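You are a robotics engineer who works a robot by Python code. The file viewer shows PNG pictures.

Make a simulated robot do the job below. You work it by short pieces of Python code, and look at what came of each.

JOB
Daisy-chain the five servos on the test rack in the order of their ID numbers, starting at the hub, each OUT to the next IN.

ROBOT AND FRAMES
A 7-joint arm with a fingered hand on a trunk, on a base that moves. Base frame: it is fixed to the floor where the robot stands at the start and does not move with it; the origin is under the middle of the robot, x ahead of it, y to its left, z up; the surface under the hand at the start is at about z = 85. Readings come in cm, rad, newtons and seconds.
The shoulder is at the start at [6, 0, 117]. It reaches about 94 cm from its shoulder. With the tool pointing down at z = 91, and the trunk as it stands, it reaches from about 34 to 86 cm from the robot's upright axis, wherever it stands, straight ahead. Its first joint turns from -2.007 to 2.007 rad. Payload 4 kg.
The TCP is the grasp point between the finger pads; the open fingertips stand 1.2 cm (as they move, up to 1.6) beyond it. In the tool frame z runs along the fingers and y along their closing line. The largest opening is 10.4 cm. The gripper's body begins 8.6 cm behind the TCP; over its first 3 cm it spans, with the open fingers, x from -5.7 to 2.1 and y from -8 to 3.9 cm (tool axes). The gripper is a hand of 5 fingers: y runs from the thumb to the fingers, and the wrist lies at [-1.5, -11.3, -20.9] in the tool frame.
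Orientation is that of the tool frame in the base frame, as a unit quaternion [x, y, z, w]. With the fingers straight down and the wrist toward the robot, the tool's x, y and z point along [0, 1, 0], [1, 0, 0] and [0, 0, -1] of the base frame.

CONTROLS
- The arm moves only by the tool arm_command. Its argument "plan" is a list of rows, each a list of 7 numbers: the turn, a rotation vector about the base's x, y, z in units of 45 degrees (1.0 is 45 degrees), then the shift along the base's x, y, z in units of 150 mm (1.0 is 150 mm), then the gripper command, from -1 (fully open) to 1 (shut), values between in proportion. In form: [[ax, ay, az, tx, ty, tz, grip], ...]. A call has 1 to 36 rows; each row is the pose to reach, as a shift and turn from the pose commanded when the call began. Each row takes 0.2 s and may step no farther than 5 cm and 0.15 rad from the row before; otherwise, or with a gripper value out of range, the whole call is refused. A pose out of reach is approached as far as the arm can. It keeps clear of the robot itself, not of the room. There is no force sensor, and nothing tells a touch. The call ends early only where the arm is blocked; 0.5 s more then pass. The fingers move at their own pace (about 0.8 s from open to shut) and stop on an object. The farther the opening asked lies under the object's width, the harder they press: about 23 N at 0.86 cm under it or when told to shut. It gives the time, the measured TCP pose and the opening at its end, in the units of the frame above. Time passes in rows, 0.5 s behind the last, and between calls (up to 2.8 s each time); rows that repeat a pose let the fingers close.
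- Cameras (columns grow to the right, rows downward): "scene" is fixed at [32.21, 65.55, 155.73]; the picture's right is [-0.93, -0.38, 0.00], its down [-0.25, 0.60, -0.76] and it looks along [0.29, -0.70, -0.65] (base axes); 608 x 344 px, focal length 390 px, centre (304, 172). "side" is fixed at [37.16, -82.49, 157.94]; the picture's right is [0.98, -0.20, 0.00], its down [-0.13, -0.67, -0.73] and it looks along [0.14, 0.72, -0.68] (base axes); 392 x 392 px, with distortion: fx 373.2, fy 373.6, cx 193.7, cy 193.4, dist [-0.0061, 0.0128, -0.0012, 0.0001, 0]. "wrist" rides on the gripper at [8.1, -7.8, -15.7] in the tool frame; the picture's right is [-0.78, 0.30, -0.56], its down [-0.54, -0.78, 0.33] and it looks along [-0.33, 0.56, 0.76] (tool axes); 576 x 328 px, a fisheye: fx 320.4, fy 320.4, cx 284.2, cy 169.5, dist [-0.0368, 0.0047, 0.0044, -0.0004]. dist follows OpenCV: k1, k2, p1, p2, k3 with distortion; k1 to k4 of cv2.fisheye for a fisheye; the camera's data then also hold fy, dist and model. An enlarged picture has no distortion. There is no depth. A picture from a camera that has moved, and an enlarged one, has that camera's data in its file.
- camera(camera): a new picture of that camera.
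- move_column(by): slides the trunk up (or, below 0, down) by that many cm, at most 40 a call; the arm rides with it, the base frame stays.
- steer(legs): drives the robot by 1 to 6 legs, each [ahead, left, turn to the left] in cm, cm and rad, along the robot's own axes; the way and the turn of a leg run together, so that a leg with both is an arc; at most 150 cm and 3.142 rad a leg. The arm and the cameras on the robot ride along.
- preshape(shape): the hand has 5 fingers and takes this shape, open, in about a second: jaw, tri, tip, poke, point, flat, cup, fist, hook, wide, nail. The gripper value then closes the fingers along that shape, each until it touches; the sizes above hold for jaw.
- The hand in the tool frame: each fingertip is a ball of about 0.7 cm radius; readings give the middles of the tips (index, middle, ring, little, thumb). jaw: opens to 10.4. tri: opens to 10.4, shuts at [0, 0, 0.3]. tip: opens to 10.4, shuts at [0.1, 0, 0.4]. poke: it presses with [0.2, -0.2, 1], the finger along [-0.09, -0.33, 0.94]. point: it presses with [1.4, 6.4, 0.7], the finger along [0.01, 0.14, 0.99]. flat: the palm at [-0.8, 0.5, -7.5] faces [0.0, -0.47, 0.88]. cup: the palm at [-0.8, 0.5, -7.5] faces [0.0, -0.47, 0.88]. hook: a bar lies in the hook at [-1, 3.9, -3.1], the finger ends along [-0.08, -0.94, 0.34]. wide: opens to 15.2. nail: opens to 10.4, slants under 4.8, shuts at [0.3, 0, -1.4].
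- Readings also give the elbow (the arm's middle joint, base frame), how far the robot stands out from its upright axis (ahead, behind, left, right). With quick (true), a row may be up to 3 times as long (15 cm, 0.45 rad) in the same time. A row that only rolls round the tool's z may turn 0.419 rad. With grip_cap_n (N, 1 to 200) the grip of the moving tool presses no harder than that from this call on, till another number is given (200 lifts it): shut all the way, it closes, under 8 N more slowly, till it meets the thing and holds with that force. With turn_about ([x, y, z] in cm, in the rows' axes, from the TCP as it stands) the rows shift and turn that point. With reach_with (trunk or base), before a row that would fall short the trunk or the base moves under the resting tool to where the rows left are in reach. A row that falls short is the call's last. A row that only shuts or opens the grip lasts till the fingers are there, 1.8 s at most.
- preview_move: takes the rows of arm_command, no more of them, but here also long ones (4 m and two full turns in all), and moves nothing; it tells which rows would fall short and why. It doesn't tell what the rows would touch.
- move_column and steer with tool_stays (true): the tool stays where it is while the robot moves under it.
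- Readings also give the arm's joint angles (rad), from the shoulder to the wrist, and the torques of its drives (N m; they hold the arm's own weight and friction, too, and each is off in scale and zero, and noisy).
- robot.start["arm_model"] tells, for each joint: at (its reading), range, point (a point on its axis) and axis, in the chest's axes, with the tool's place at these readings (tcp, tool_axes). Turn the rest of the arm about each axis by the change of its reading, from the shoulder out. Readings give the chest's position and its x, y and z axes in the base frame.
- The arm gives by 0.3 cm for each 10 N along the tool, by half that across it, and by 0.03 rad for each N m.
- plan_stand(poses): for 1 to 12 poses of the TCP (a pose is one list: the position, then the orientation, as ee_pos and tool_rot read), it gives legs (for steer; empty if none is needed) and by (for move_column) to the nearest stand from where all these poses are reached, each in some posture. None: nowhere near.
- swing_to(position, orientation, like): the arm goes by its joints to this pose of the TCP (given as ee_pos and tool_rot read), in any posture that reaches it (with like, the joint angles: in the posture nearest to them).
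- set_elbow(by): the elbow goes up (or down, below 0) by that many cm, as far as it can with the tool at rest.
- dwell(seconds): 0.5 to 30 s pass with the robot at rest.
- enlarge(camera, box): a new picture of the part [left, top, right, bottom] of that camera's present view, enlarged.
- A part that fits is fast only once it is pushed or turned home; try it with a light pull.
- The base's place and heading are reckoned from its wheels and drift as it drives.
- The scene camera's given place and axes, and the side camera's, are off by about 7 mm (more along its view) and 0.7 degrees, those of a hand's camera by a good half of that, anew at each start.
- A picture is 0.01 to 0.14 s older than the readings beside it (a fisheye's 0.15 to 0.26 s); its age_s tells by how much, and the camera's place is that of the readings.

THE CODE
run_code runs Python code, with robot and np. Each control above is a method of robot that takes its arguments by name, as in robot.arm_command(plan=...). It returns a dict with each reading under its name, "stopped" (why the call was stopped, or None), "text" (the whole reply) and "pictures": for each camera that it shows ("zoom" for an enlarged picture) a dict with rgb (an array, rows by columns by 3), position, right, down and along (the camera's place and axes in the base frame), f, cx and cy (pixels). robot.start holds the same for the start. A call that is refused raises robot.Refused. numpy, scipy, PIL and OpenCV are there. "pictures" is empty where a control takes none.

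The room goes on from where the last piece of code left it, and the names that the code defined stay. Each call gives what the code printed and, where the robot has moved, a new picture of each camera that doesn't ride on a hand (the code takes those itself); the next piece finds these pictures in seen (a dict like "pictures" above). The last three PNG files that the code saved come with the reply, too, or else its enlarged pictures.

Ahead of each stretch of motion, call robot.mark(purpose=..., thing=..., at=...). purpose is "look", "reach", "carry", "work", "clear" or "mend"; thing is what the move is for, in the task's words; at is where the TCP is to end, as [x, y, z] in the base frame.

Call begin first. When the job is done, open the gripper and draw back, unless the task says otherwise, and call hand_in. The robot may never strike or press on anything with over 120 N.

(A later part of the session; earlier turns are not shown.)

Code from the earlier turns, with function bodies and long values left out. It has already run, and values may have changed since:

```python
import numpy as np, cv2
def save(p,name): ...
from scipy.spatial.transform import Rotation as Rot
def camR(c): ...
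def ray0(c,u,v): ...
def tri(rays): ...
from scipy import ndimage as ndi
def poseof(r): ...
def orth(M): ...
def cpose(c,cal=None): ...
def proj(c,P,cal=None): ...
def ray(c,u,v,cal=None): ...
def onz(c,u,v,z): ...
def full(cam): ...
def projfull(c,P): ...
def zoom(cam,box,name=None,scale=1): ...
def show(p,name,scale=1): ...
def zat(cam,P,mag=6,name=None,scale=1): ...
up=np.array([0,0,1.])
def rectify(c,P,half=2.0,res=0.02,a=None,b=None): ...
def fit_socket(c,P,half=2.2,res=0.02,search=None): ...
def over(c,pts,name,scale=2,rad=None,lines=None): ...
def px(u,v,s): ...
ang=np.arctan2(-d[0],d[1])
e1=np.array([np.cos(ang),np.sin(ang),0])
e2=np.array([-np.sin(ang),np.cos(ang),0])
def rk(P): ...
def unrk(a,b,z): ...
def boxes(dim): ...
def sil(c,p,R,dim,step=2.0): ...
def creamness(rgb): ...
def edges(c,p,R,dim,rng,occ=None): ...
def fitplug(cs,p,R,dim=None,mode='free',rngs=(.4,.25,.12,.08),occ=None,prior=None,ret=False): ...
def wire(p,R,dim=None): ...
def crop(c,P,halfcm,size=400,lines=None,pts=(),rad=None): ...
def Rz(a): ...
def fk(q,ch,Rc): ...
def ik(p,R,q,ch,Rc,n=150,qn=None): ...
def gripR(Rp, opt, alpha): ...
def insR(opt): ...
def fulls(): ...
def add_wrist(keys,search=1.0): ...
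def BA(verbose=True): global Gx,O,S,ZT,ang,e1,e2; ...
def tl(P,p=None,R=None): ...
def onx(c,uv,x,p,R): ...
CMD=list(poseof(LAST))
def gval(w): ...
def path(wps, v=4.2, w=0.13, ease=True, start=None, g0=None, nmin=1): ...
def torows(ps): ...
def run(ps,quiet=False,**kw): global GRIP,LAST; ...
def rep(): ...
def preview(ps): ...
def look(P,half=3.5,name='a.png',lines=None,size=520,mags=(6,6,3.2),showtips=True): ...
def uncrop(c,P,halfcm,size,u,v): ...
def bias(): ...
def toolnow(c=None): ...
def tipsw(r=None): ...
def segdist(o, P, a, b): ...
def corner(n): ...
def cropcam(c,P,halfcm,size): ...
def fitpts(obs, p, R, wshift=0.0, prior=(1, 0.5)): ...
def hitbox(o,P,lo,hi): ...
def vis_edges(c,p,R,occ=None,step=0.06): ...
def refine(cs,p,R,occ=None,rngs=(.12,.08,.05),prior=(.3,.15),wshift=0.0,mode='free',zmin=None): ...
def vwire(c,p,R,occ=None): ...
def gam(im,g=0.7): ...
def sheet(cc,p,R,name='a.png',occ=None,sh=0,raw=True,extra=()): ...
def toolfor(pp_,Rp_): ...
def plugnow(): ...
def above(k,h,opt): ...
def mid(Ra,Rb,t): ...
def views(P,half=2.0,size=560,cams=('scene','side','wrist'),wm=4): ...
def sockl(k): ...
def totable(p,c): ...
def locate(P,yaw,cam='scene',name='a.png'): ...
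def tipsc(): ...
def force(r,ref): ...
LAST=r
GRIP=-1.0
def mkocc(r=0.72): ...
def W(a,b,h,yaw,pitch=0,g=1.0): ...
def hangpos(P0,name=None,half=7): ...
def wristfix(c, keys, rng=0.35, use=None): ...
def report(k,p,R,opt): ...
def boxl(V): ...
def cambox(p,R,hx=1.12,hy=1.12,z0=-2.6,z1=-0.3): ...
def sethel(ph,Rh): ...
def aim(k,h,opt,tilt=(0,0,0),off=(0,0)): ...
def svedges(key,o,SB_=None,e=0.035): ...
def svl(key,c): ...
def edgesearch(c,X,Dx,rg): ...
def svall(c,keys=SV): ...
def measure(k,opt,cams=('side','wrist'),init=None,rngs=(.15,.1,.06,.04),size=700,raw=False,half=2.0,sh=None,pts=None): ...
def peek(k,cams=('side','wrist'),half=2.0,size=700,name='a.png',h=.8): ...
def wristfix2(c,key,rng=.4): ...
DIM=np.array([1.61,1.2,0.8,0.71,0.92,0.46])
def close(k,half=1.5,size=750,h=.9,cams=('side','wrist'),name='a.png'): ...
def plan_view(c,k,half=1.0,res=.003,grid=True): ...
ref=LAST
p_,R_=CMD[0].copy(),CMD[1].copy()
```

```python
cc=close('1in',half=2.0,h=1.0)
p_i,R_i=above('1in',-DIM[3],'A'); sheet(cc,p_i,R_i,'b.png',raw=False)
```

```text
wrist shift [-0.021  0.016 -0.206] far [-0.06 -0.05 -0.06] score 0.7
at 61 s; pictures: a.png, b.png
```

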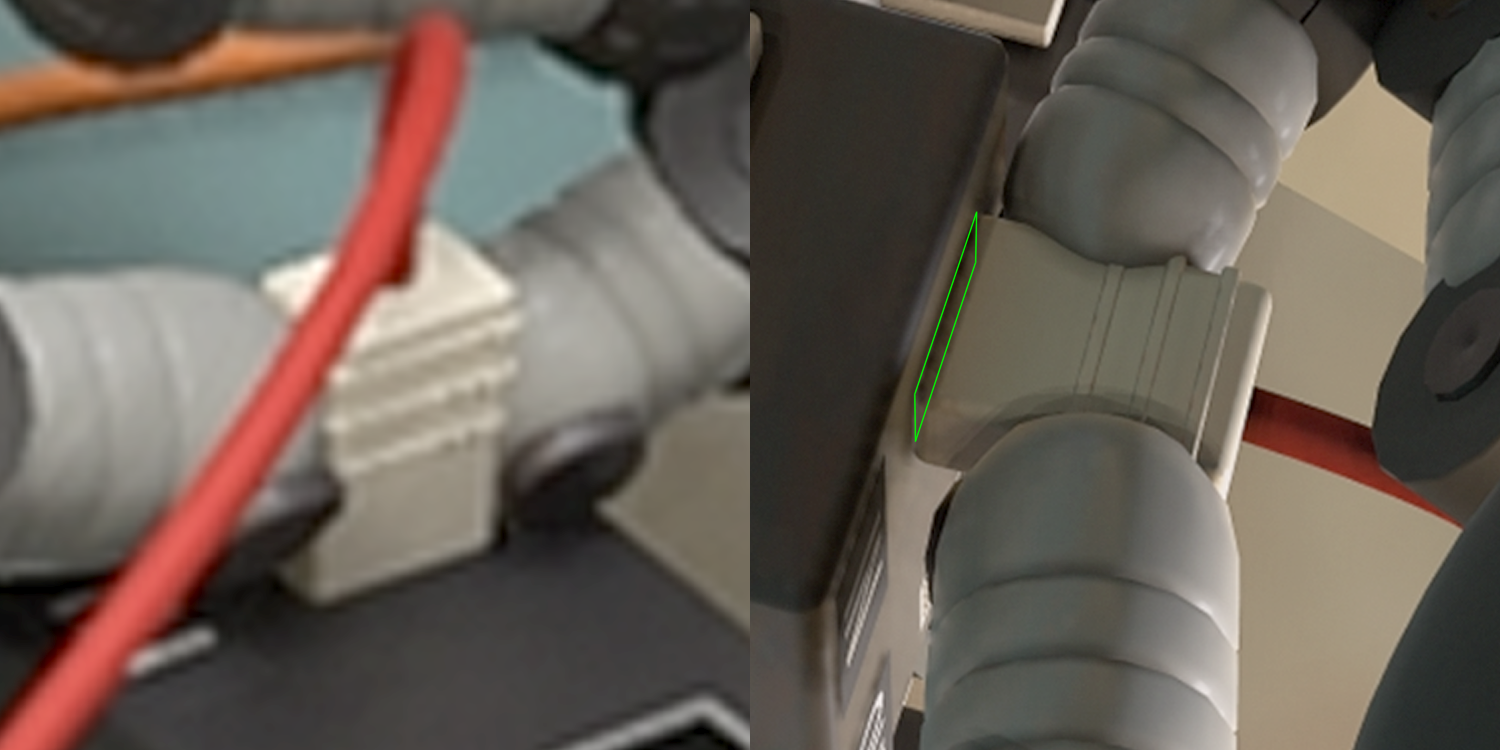

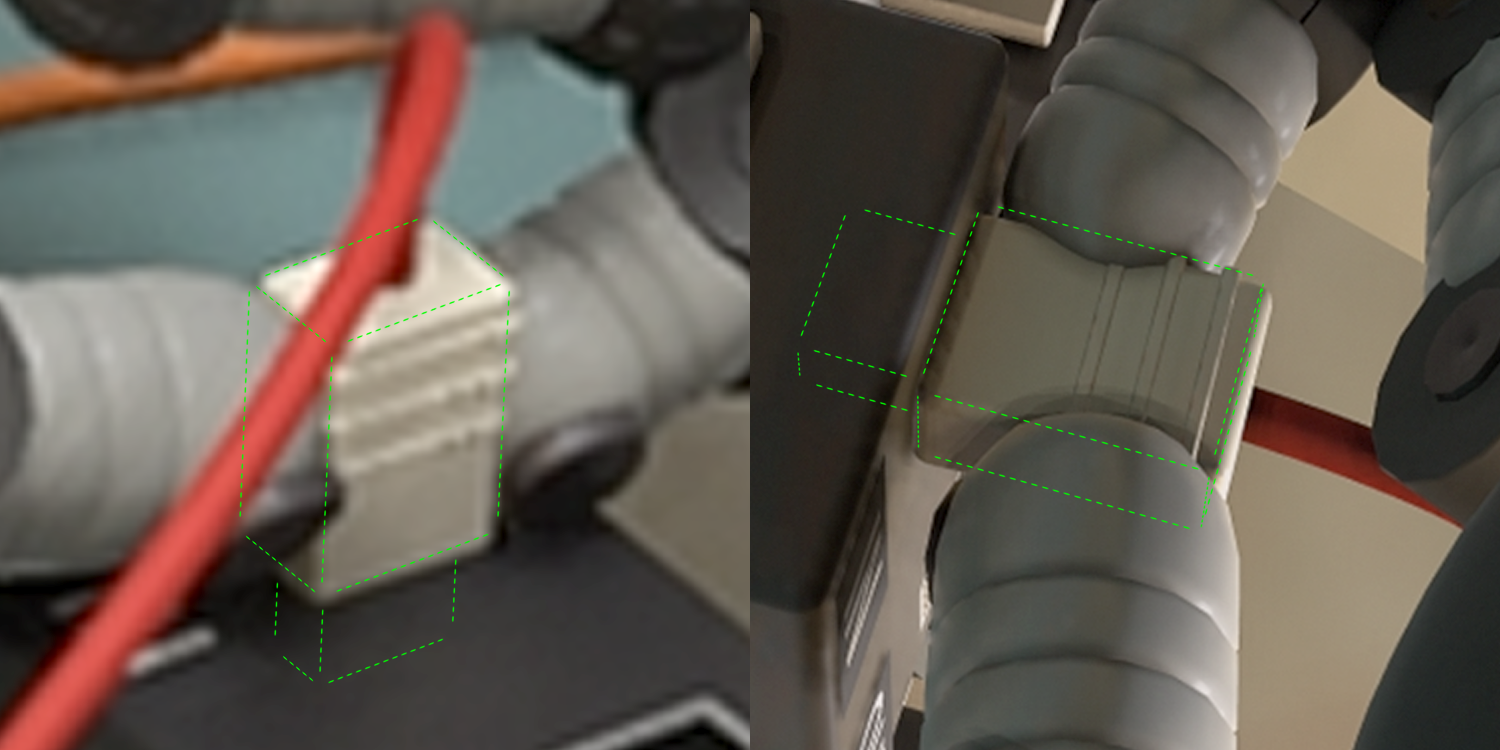

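```python
p_,R_=CMD[0].copy(),CMD[1].copy()
robot.mark(purpose='work',thing='red cable plug in ID 1 IN (light pull)',at=(p_+up*1.1).tolist())
run([(p_+up*.55+e1*.1,R_,1.0),(p_+up*1.1+e1*.12,R_,1.0)]); print('F',force(LAST,ref))
cc=close('1in',half=2.0,h=1.0,name='c.png'); sheet(cc,p_i,R_i,'b.png',raw=False)
P=unrk(-12.5,-2,85.4); cc=views(P,3.5,520); show(np.hstack([gam(c['rgb']) for c in cc]),'a.png')
```

```text
t 62.0 tcp [ 0.099 -1.302 89.1  ] err [ 0.176 -0.101  0.014] rot [ 0.03 -0.01 -0.07] w 0.62 tips [0.35, 1.03, -1.26] [0.27, -1.18, -1.63] 
 q [-0.904, 1.089, -0.459, 1.792, 1.834, -0.721, -1.599] tau [-1.38, -23.4, -4.38, -1.2, -0.3, -0.97, -0.02] elbow [-28.  19. 133.]
["joints allow a turn about the tool's z of: [5.411, -0.873]"]
F [ 4.6 -2.  -4.4]
wrist shift [-0.02   0.009 -0.127] far [ 0.   -0.01  0.04] score 0.69
at 62 s; pictures: scene, side, c.png, b.png, a.png
```

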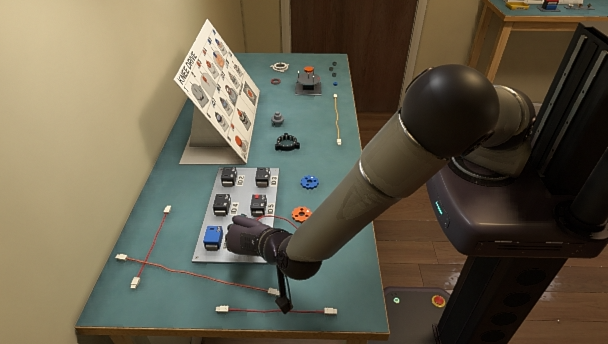

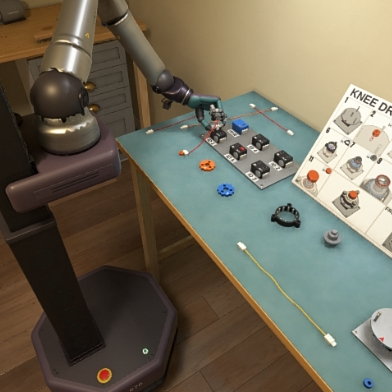

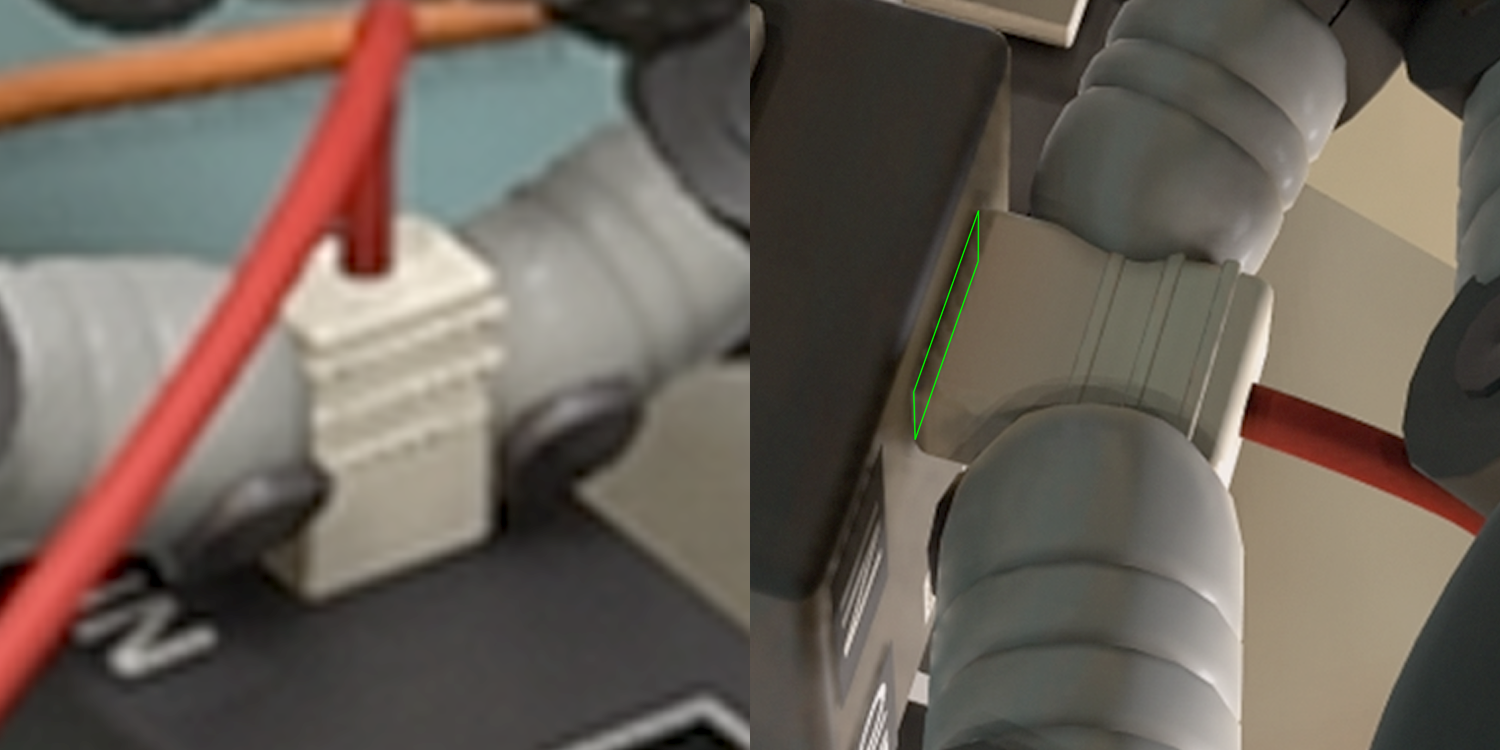

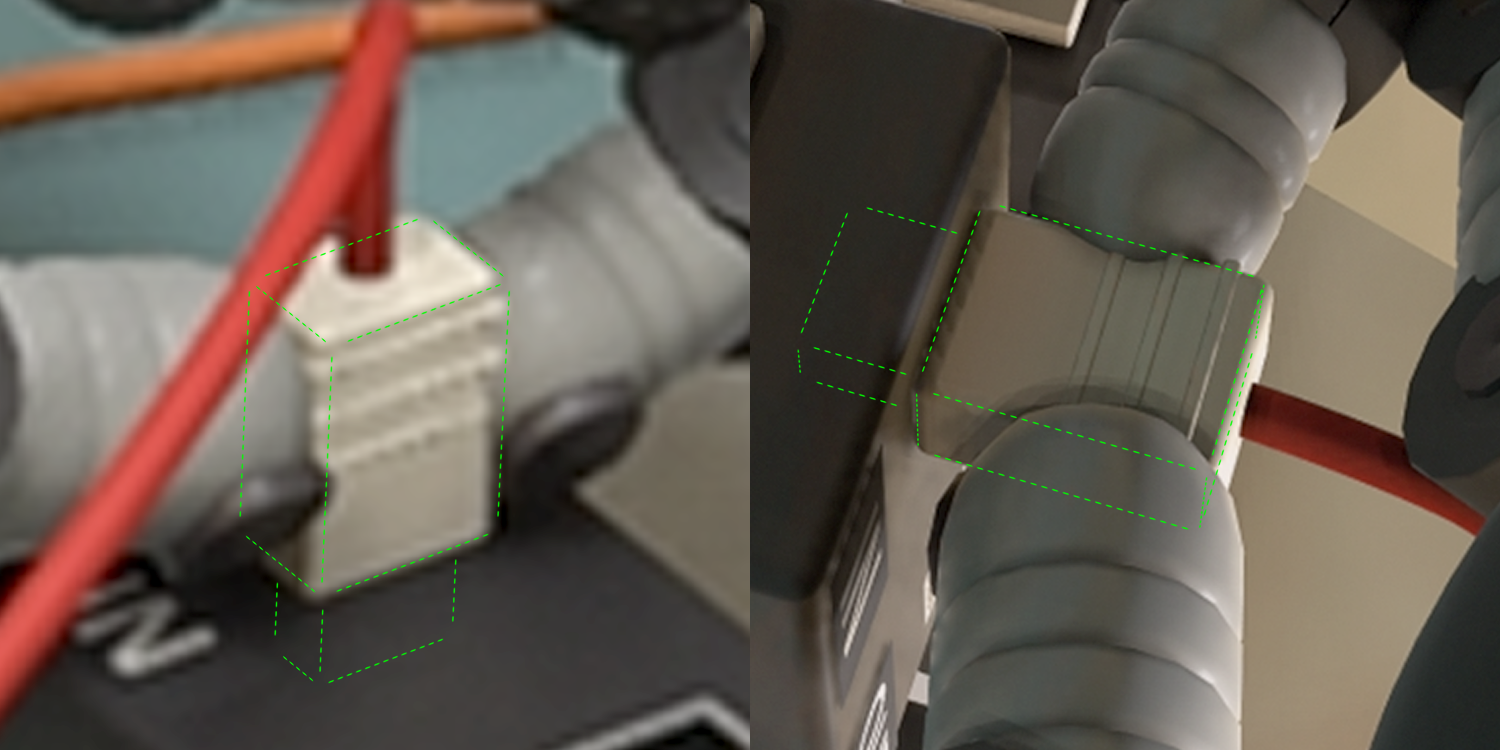

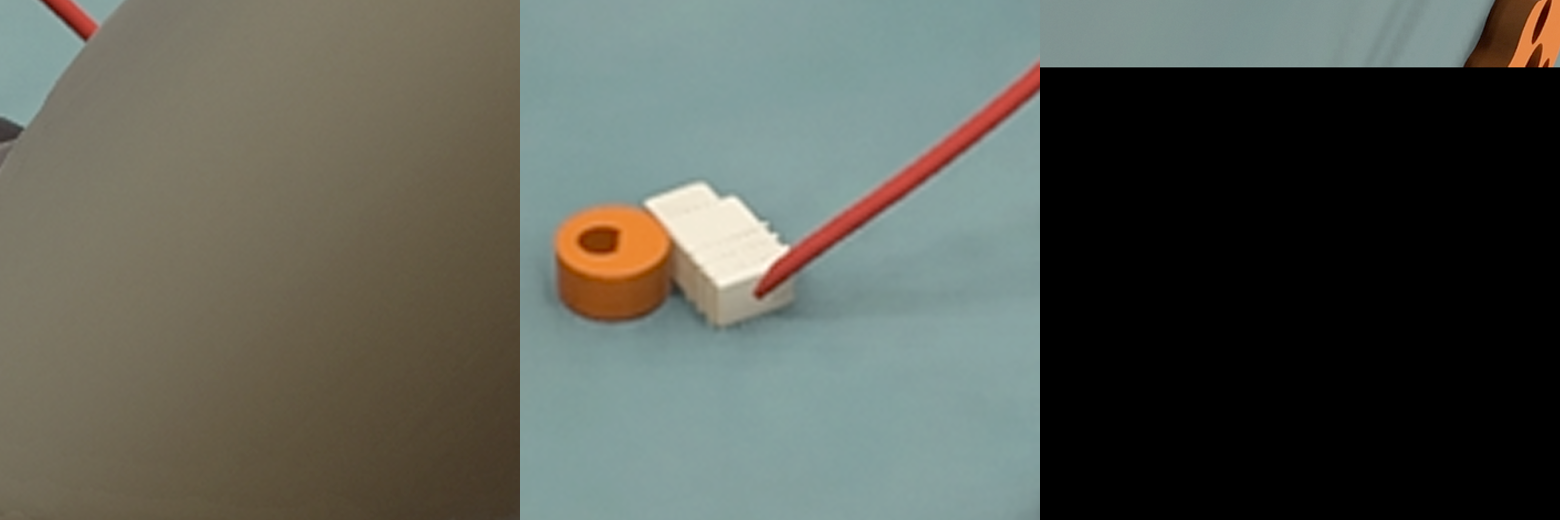

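```python
p_,R_=CMD[0].copy(),CMD[1].copy()
Rg=gripR(Rz(ang+np.radians(100)),'A',20); pt=unrk(-7,6,ZT+13)
robot.mark(purpose='clear',thing='red cable plug in ID 1 IN',at=pt.tolist())
run([(p_-up*.15,R_,gval(2.4))]+path([(p_+e2*2.5+up*1.5,R_,gval(2.4)),(p_+e2*5+up*6-e1*2,mid(R_,Rg,.45),gval(2.4)),(pt,Rg,gval(2.4))],g0=gval(2.4)))
```

```text
t 65.5 tcp [-6.931  5.89  98.03 ] err [ 0.069 -0.11   0.053] rot [ 0.15 -0.12 -0.3 ] w 2.5 tips [0.29, 2.02, -1.41] [0.26, -1.98, -1.5] 
 q [0.721, 0.637, 0.881, 2.239, 0.248, -0.141, -0.417] tau [0.09, -13.67, 4.77, -2.84, -0.33, -0.33, 0.04] elbow [-32. -19. 145.]
["joints allow a turn about the tool's z of: [0.349, -3.84]"]
at 65 s; pictures: scene, side
```

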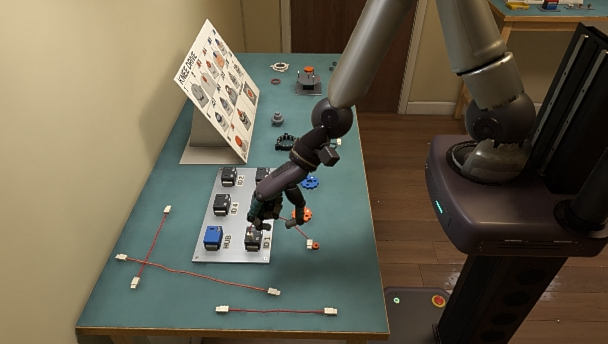

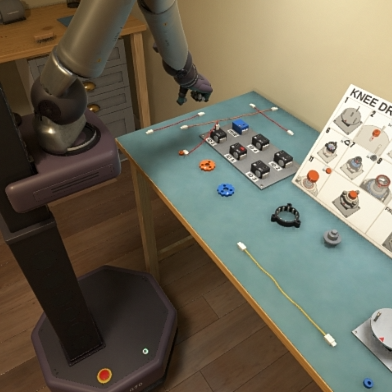

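```python
cc=views(unrk(-8,-1,86),8,520,wm=1.3); show(np.hstack([gam(c['rgb']) for c in cc]),'a.png')
cc=views(unrk(-12.5,-2,85.4),3.5,520,wm=2.5); show(np.hstack([gam(c['rgb']) for c in cc]),'b.png')
```

```text
at 65 s; pictures: a.png, b.png
```

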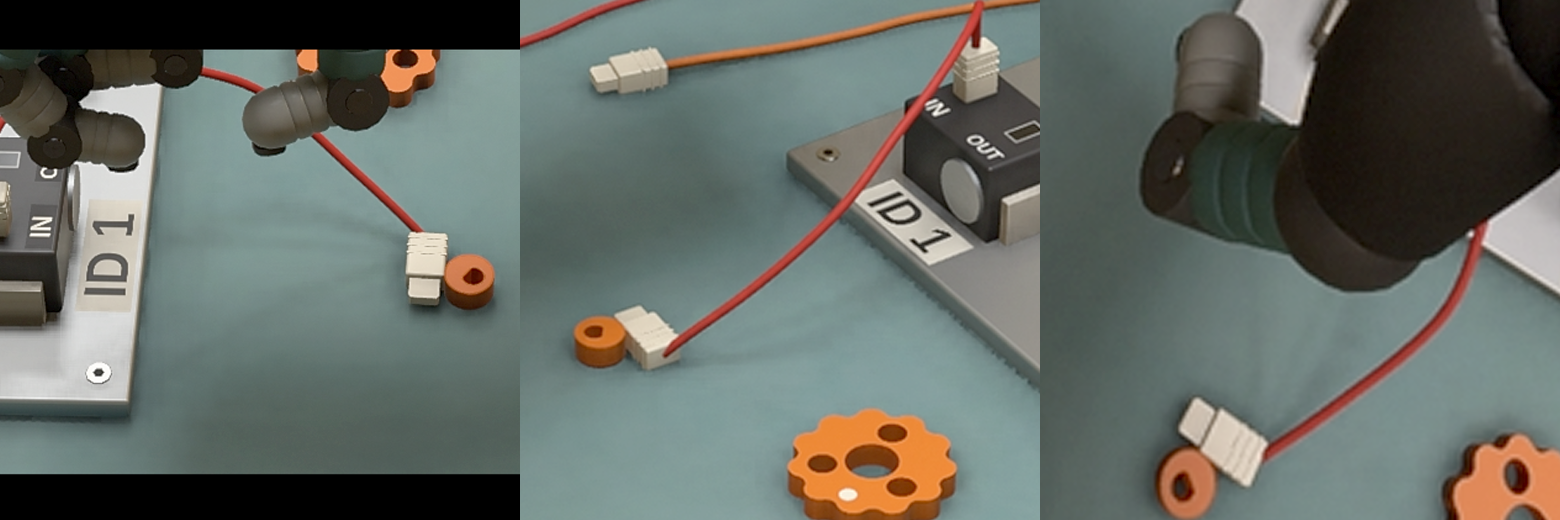

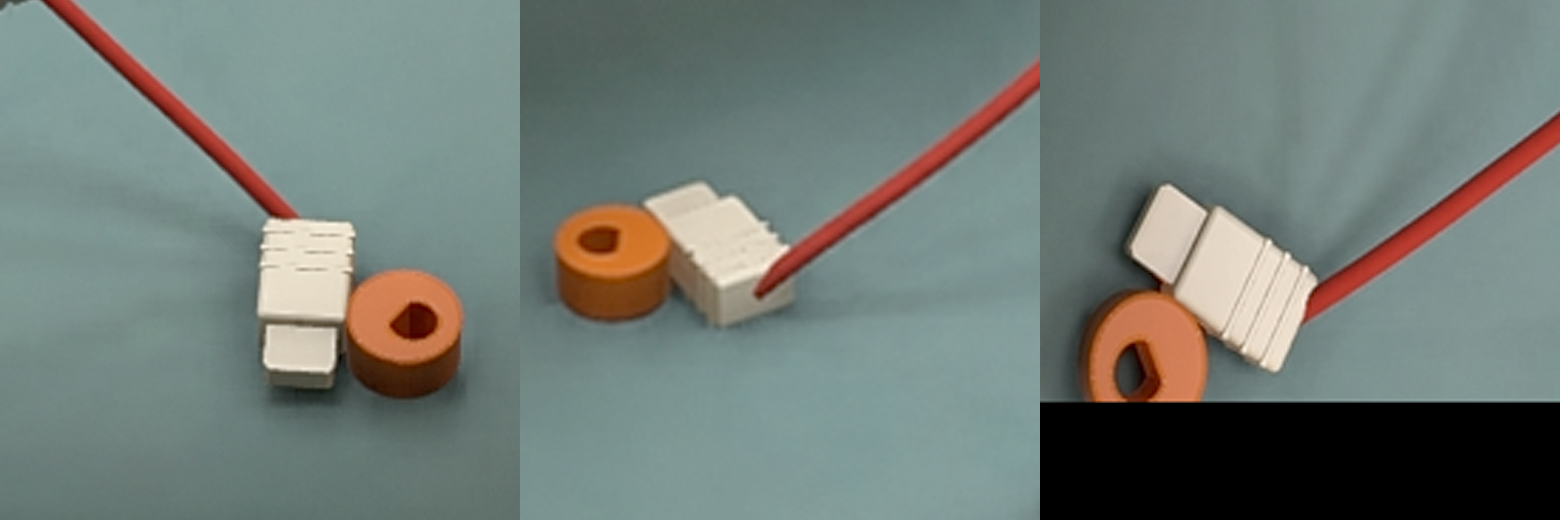

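```python
pp,Rp=locate(unrk(-12.8,-1.9,85.4),ang+np.radians(90),name='b.png')
BALL=np.array([0.25,0,-1.42])
n_=Rp[:,0]; Rl=np.array([np.cross(n_,-up),n_,-up]).T
g=pp*[1,1,0]+up*(ZT+1.0)+n_*0.33; tgt=g-Rl@BALL
robot.mark(purpose='mend',thing='free plug of the red cable (slide it off the small orange part)',at=tgt.tolist())
ps=path([(tgt+up*6+e2*2-e1*1.5,mid(CMD[1],Rl,.8),gval(3.4)),(tgt+up*1.5,Rl,gval(3.4))]); preview(ps)
run(ps,grip_cap_n=4)
```

```text
plug [-13.107  -1.586  85.377] yaw 87.5 {'n': [197], 'med': 0.01, 'shift': array([0., 0., 0.])}
every row is in reach
fingertips at the last pose, as now bent (base frame): [[52.3, 13.9, 87.5], [54.1, 12.0, 90.9], [55.8, 12.3, 91.7], [56.9, 12.5, 92.3], [53.6, 10.1, 87.6]]
t 68.8 tcp [-12.95   -1.406  86.11 ] err [-0.107 -0.139  0.053] rot [-0.11 -0.02 -0.04] w 3.38 tips [0.14, 2.34, -1.35] [0.19, -2.56, -1.51] 
 q [0.997, 1.211, 0.967, 2.018, -0.602, 0.515, -1.351] tau [-0.73, -18.56, 7.88, -0.17, 0.56, -0.11, 0.08] elbow [-30. -33. 129.]
["joints allow a turn about the tool's z of: [6.283, -2.793]"]
at 69 s; pictures: scene, side, b.png
```

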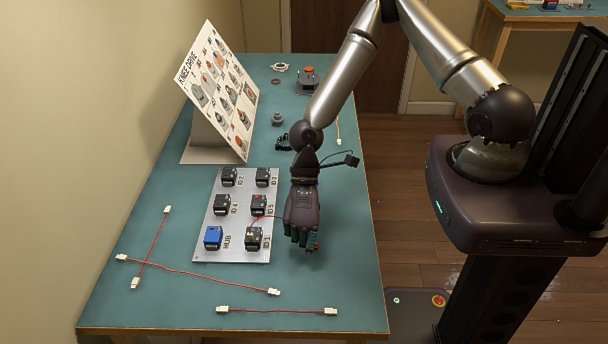

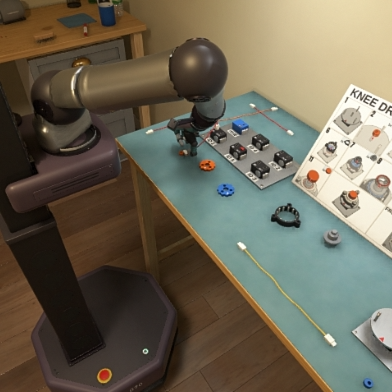

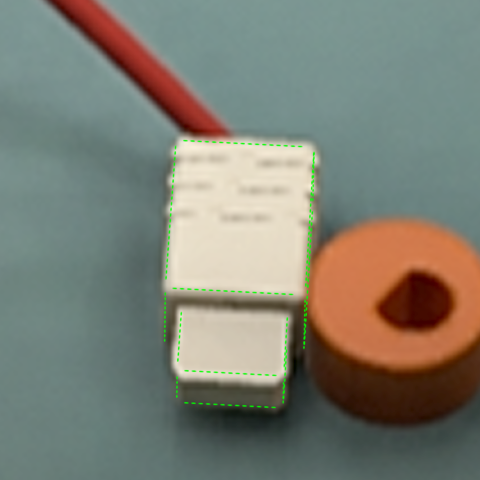

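```python
def tipview(P,half=3.2,size=520,name='a.png',lines=None,wm=3.2):
    cc=views(P,half,size,wm=wm); T=tipsc()[[0,4]]; print('tips',rk(T))
    show(np.hstack([over(dict(c,rgb=gam(c['rgb'])),T,None,1,.74,lines) for c in cc]),name); return cc
cc=tipview(g+up*.7,lines=wire(pp,Rp))
```

```text
tips [[-12.881   1.077  87.407]
 [-13.143  -3.817  87.567]]
at 69 s; pictures: a.png
```

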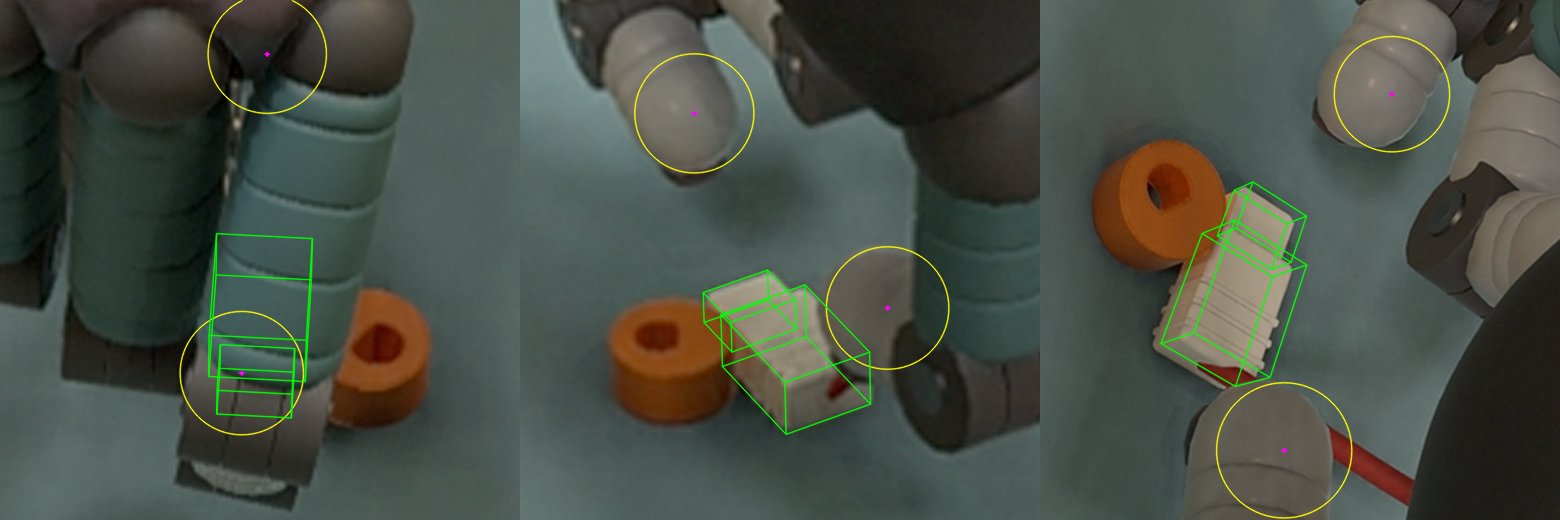

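```python
t1=tgt+e1*.08
run([(t1+up*.5,Rl,GRIP),(t1,Rl,GRIP),(t1,Rl,1.0)],grip_cap_n=5)
HELD=[(pp-CMD[0])@CMD[1],CMD[1].T@Rp]
ps=path([W(-12.0,-0.6,.5,92),W(-11.6,2.5,.5,122),W(-12.8,5.6,.45,158)],v=1.5,w=.14)
run(ps)
cc=tipview(unrk(-12.8,5.6,85.6),lines=wire(*plugnow()))
```

```text
t 71.2 tcp [-12.837  -1.256  84.79 ] err [-0.075  0.011  0.233] rot [ 0.    0.   -0.04] w 1.71 tips [0.29, 1.6, -1.32] [0.32, -1.96, -1.38] 
 q [0.977, 1.243, 0.937, 2.0, -0.616, 0.492, -1.36] tau [-0.08, -17.53, 6.77, 0.06, 0.32, 0.02, 0.01] elbow [-29. -33. 128.]
["joints allow a turn about the tool's z of: [6.283, -2.793]"]
t 73.8 tcp [-12.911   5.98   84.78 ] err [ 0.075 -0.051  0.173] rot [0.16 0.49 0.1 ] w 1.65 tips [0.29, 1.6, -1.32] [0.32, -1.96, -1.38] 
 q [0.52, 1.398, 1.061, 1.649, -0.733, 1.253, -2.014] tau [-0.74, -20.05, 7.6, -0.53, 0.73, 0.4, 0.02] elbow [-18. -23. 123.]
["joints allow a turn about the tool's z of: [6.283, -1.745]"]
tips [[-14.578   6.361  85.927]
 [-11.288   5.     85.987]]
at 74 s; pictures: scene, side, a.png
```

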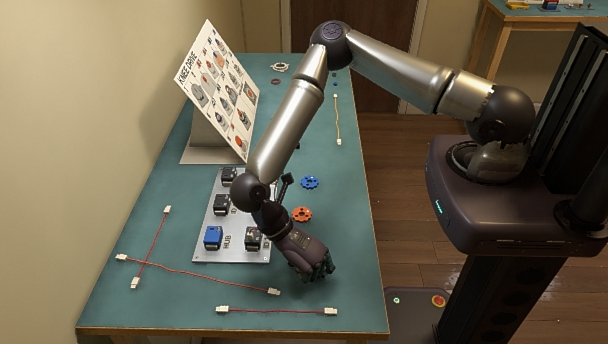

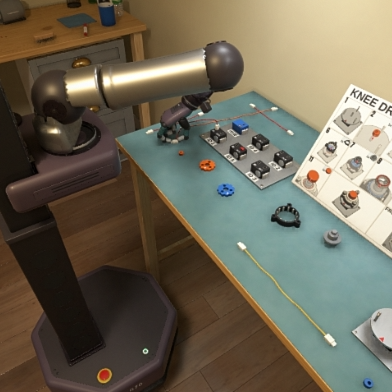

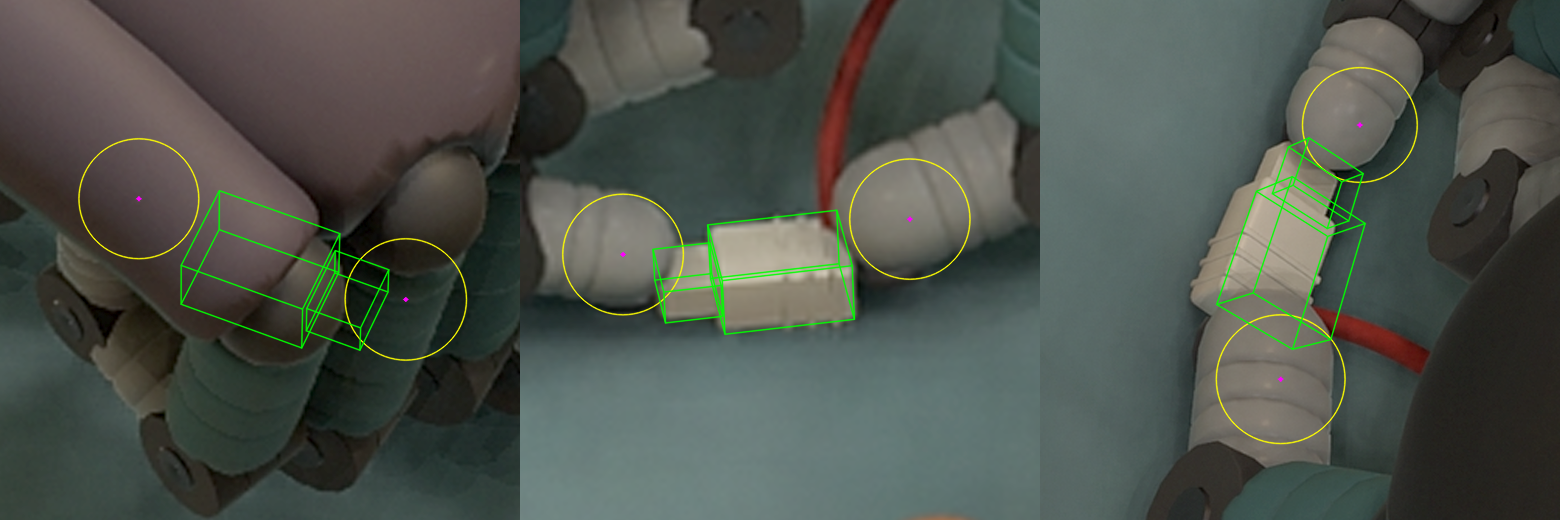

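```python
pn,Rn=plugnow(); Rg=gripR(Rn,'A',30)
def picktgt(pp,Rp,Rg,back=.45,h=.94): 
    g=pp*[1,1,0]+up*(ZT+h)-back*Rp[:,0]; return g,g-Rg@BALL
g,tgt=picktgt(pn,Rn,Rg); p_,R_=CMD[0].copy(),CMD[1].copy()
robot.mark(purpose='reach',thing='second plug of the red cable, for HUB OUT',at=tgt.tolist())
ps=[(p_,R_,gval(3.3))]+path([(p_+up*2.5,R_,gval(3.3)),(tgt+up*5,mid(R_,Rg,.6),gval(2.6)),(tgt+up*3.5,Rg,gval(2.3))],g0=gval(3.3),w=.14)
run(ps,grip_cap_n=12)
```

```text
t 78.0 tcp [-12.883   5.668  88.16 ] err [-0.042  0.052  0.098] rot [-0.07  0.13 -0.11] w 2.38 tips [0.27, 1.87, -1.38] [0.2, -1.99, -1.49] 
 q [0.798, 1.265, 0.923, 1.829, -0.234, 0.681, -1.018] tau [0.04, -19.02, 8.56, -0.45, 0.72, 0.19, -0.03] elbow [-24. -30. 128.]
["joints allow a turn about the tool's z of: [4.538, -2.618]"]
at 78 s; pictures: scene, side
```

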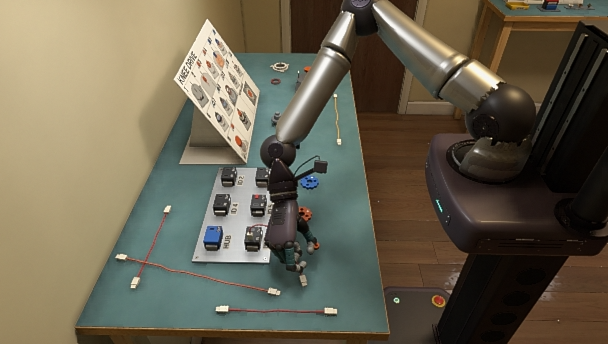

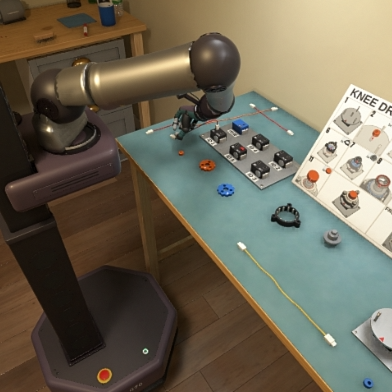

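```python
cc=tipview(g+up*1.2,4.5,lines=wire(pn,Rn),wm=2.4)
```

```text
tips [[-11.717   7.179  89.392]
 [-13.056   3.557  89.452]]
at 78 s; pictures: a.png
```

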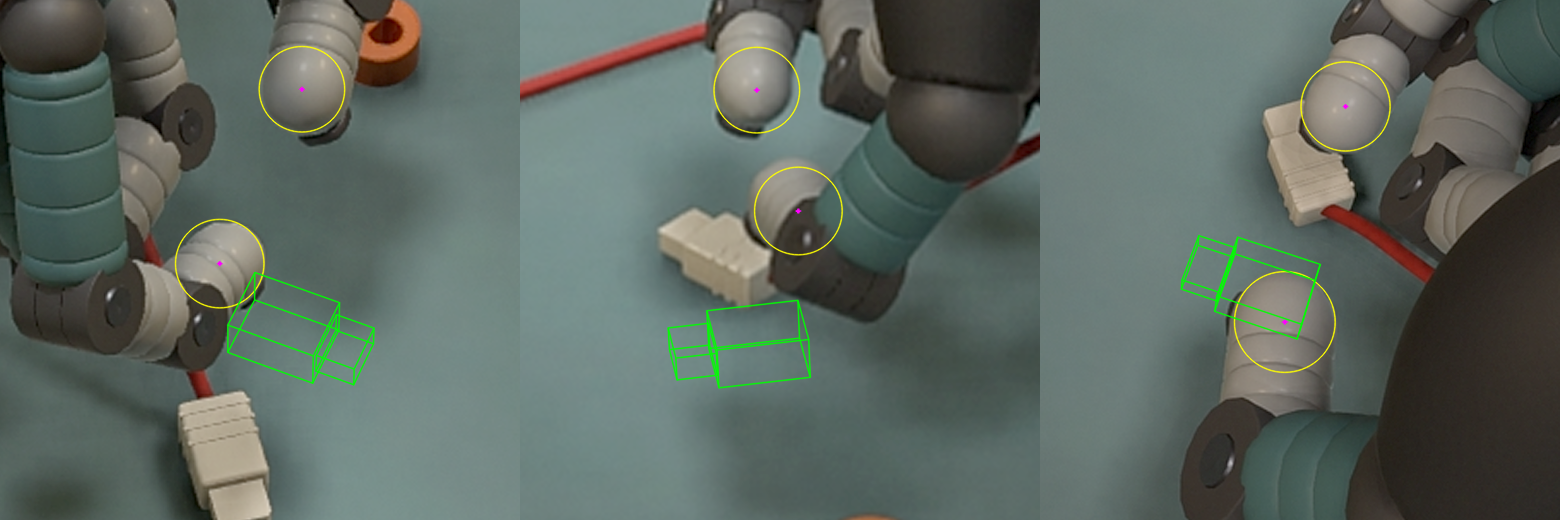

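```python
P=onz(cc[0],222,445,85.6); pp,Rp=locate(P,ang+np.radians(105),name='b.png')
Rg=gripR(Rp,'A',30); g,tgt=picktgt(pp,Rp,Rg)
robot.mark(purpose='reach',thing='second plug of the red cable, for HUB OUT',at=tgt.tolist())
run(path([(tgt+up*2.8,mid(CMD[1],Rg,.8),GRIP),(tgt+up*1.1,Rg,GRIP)],w=.14))
```

```text
plug [-11.79    8.074  85.377] yaw 106.2 {'n': [180], 'med': 0.011, 'shift': array([0., 0., 0.])}
t 80.3 tcp [-11.886   8.156  85.69 ] err [-0.084  0.04   0.028] rot [0.23 0.25 0.02] w 2.38 tips [0.27, 1.87, -1.38] [0.2, -1.99, -1.49] 
 q [0.864, 1.295, 0.841, 2.218, -0.016, -0.332, -0.702] tau [-0.57, -16.97, 6.7, 0.82, -0.59, 0.05, 0.0] elbow [-26. -32. 127.]
["joints allow a turn about the tool's z of: [6.283, -3.665]"]
at 80 s; pictures: scene, side, b.png
```

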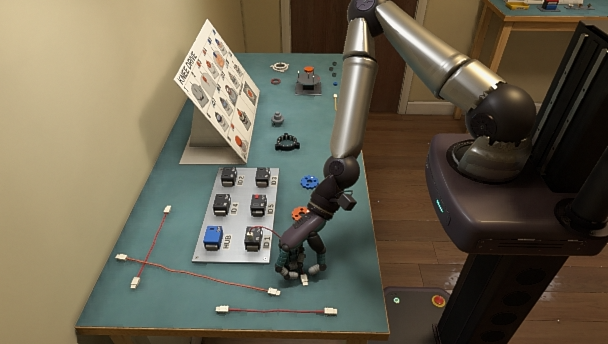

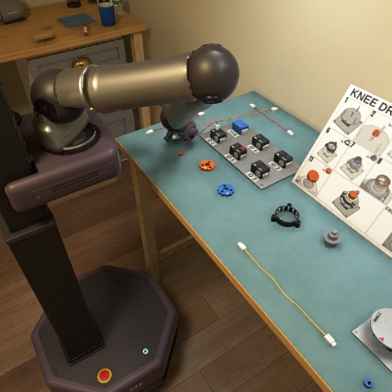

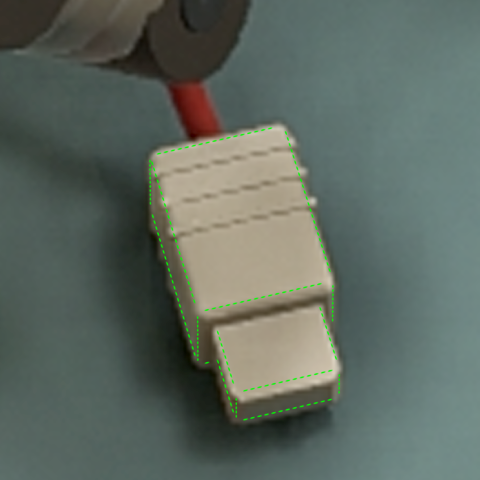

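```python
cc=tipview(g+up*.4,3.2,lines=wire(pp,Rp))
```

```text
tips [[ -9.879   8.2    86.992]
 [-13.553   7.012  87.052]]
at 80 s; pictures: a.png
```

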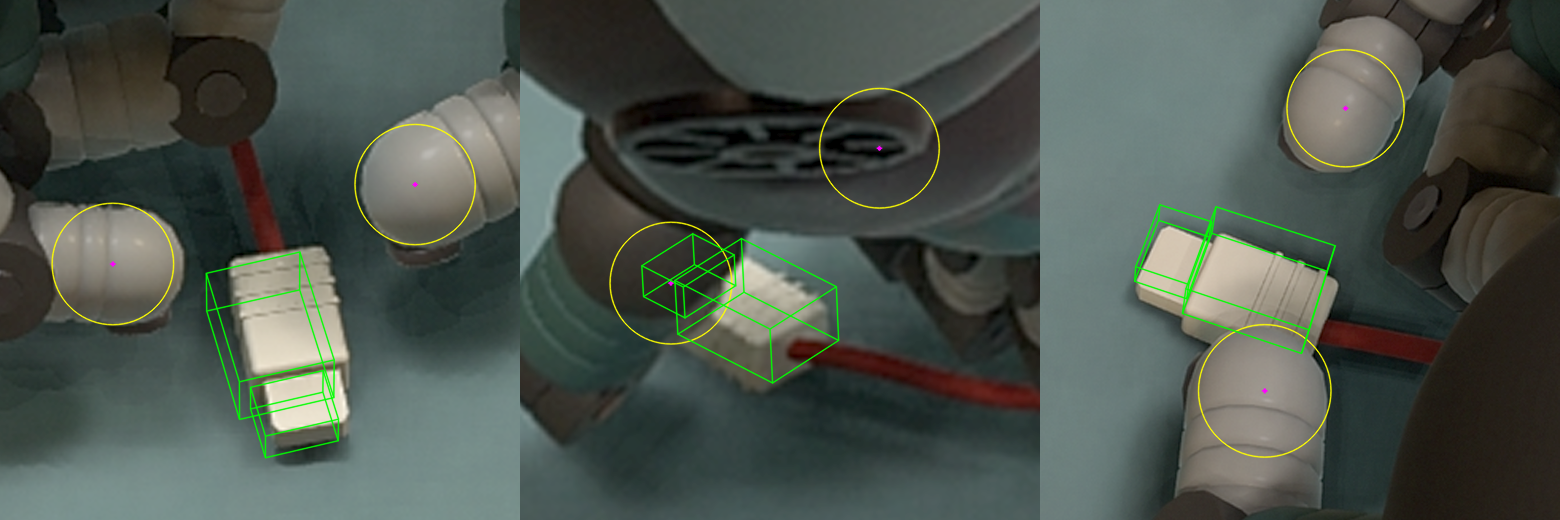

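```python
pp,Rp=locate(pp-e1*.2,ang+np.radians(102),name='b.png')
Rg=gripR(Rp,'A',30); g,tgt=picktgt(pp,Rp,Rg,back=.4,h=.9)
def pick(tgt,Rg,cap=14):
    run([(CMD[0]*.3+tgt*.7,Rg,GRIP),(tgt,Rg,GRIP),(tgt,Rg,1.0),(tgt+up*.15,Rg,1.0),(tgt+up*.4,Rg,1.0),(tgt+up*1.0,Rg,1.0),(tgt+up*1.8,Rg,1.0)],grip_cap_n=cap)
pick(tgt,Rg)
```

```text
plug [-12.039   7.93   85.377] yaw 101.3 {'n': [189], 'med': 0.015, 'shift': array([0., 0., 0.])}
t 83.4 tcp [-12.087   8.052  86.49 ] err [-0.03   0.031  0.168] rot [0.04 0.2  0.25] w 0.52 tips [0.27, 0.92, -1.32] [0.34, -1.43, -1.48] 
 q [0.866, 1.281, 0.85, 2.269, 0.019, -0.431, -0.667] tau [-0.44, -17.36, 6.92, 1.08, -0.54, 0.03, 0.05] elbow [-26. -32. 127.]
["joints allow a turn about the tool's z of: [6.283, -3.84]"]
at 83 s; pictures: scene, side, b.png
```

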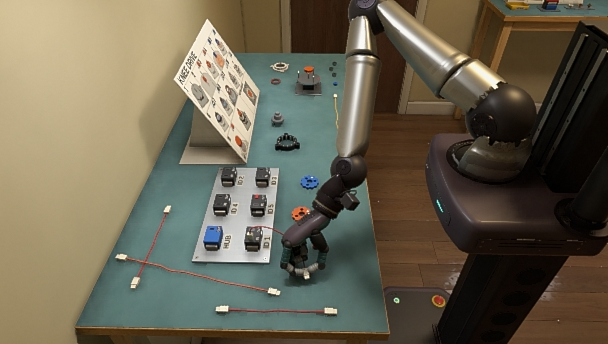

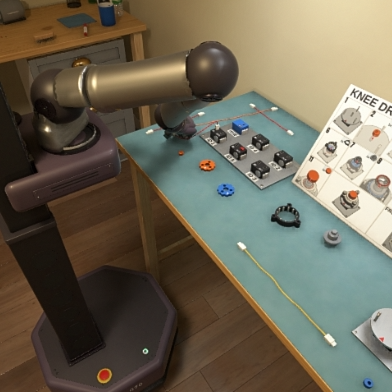

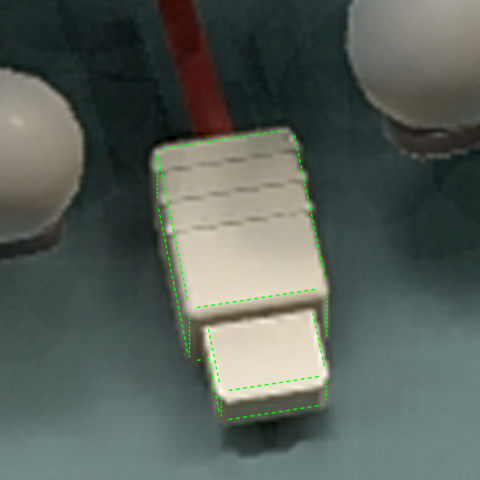

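```python
def inhand(p0_,R0_,cams=('scene','side','wrist'),size=520,pts=None):
    cc=views(p0_,2.0,size,cams=cams,wm=4.5); occ=mkocc(); pn=p0_.copy(); sc=[]
    for c in cc:
        V=vis_edges(c,pn,R0_,occ,.1)
        if not V: continue
        X=np.array([R0_@v[0]+pn for v in V]); Dx=np.array([R0_[:,v[1]] for v in V])
        L=ndi.gaussian_filter(np.log(c['rgb'].astype(np.float32).mean(2)+8),size/4*.04); d=proj(c,X+.01*Dx)-proj(c,X); d/=np.linalg.norm(d,axis=1)[:,None]
        sc.append((c,X,np.c_[d[:,1],-d[:,0]],np.gradient(L,axis=1),np.gradient(L,axis=0)))
    def f(x):
        s=0
        for c,X,N,gx,gy in sc:
            q=proj(c,X+x); g_=ndi.map_coordinates(gx,[q[:,1],q[:,0]],order=1)*N[:,0]+ndi.map_coordinates(gy,[q[:,1],q[:,0]],order=1)*N[:,1]; s-=np.minimum(np.abs(g_),.025).mean()
        return s
    gs=np.arange(-.42,.43,.06); pn+=min(((f(np.array([a,b,c_])),a,b,c_) for a in gs for b in gs for c_ in gs))[1:]
    ph,Rh,i=refine(cc,pn,R0_,occ,rngs=(.14,.1,.06,.05),wshift=.02); print(rk(ph),np.degrees(Rot.from_matrix(R0_.T@Rh).as_rotvec()),i,'in tool',(ph-CMD[0])@CMD[1])
    sheet(cc,ph,Rh,occ=occ,sh=i['shift'],raw=False); return ph,Rh,cc
ph,Rh,cc=inhand(pp+up*1.65,Rp,cams=('scene','wrist'),size=700)
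```

```text
[-12.338   7.447  87.076] [-1.558  5.51   0.523] {'n': [146, 97], 'med': 0.01, 'shift': array([-0.053, -0.009, -0.   ])} in tool [-0.063 -0.388 -0.907]
at 83 s; pictures: a.png
```

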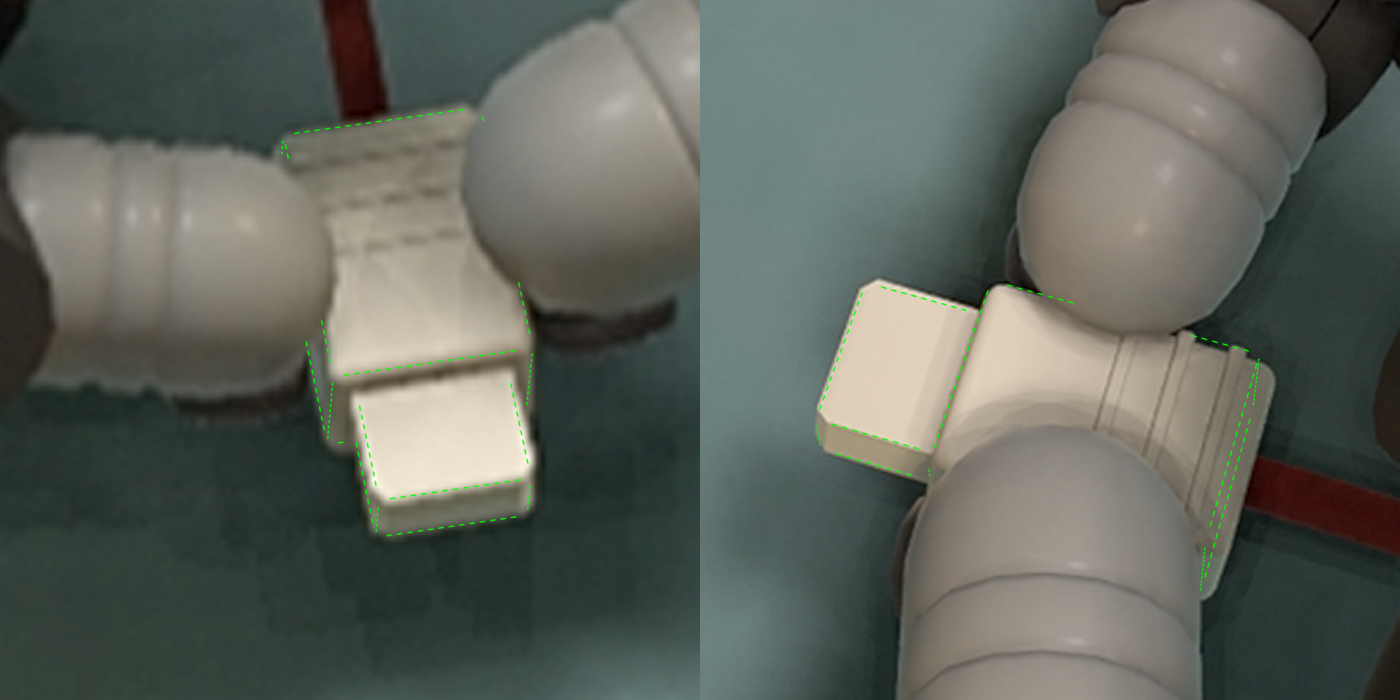

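```python
sethel(ph,Rh); pt,Rt=aim('hub',.7,'A')
ps=path([W(-7,8,6,97,15),W(2,7,9.5,92,45),W(8,1,8.5,90,78),(pt,Rt,1.0)],v=3.0,w=.125); preview(ps); print(len(ps),min(rk(cambox(p,R))[:,2].min() for p,R,_ in ps))
robot.mark(purpose='carry',thing='red cable plug to HUB OUT',at=pt.tolist())
run(ps)
```

```text
every row is in reach
fingertips at the last pose, as now bent (base frame): [[75.0, 19.8, 90.9], [72.9, 22.2, 94.4], [72.7, 21.7, 96.1], [72.8, 21.5, 97.4], [72.8, 19.2, 91.0]]
14 91.46357524140141
t 87.2 tcp [ 9.491 -3.181 90.4  ] err [0.118 0.131 0.116] rot [ 0.09 -0.15 -0.01] w 0.4 tips [0.41, 0.85, -1.36] [0.24, -1.31, -1.39] 
 q [-0.419, 1.079, -0.026, 1.506, 1.587, -0.983, -1.794] tau [0.31, -24.45, -1.86, -3.26, -0.87, -0.52, 0.08] elbow [-19.   7. 133.]
["joints allow a turn about the tool's z of: [1.745, -0.873]"]
at 87 s; pictures: scene, side
```

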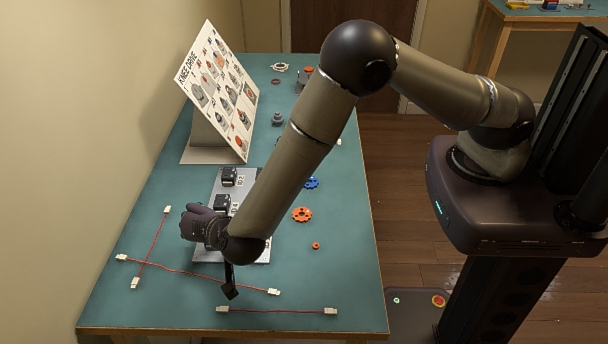

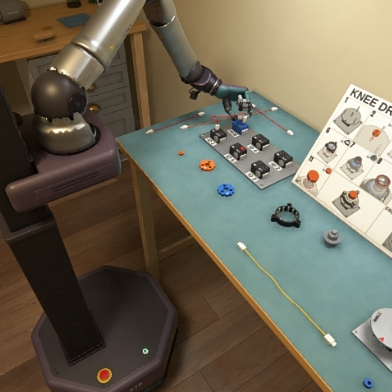

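```python
ph,Rh,cc=measure('hub','A',raw=True)
```

```text
wrist shift [-0.195 -0.036 -0.209] far [0.05 0.03 0.05] score 0.83
{'n': [146, 123], 'med': 0.009, 'shift': array([0., 0., 0.])}
nose tip a,b,h [0.129 0.045 0.808] rot about a,b,z [ 0.9  0.7 -2.9]
at 87 s; pictures: a.png
```

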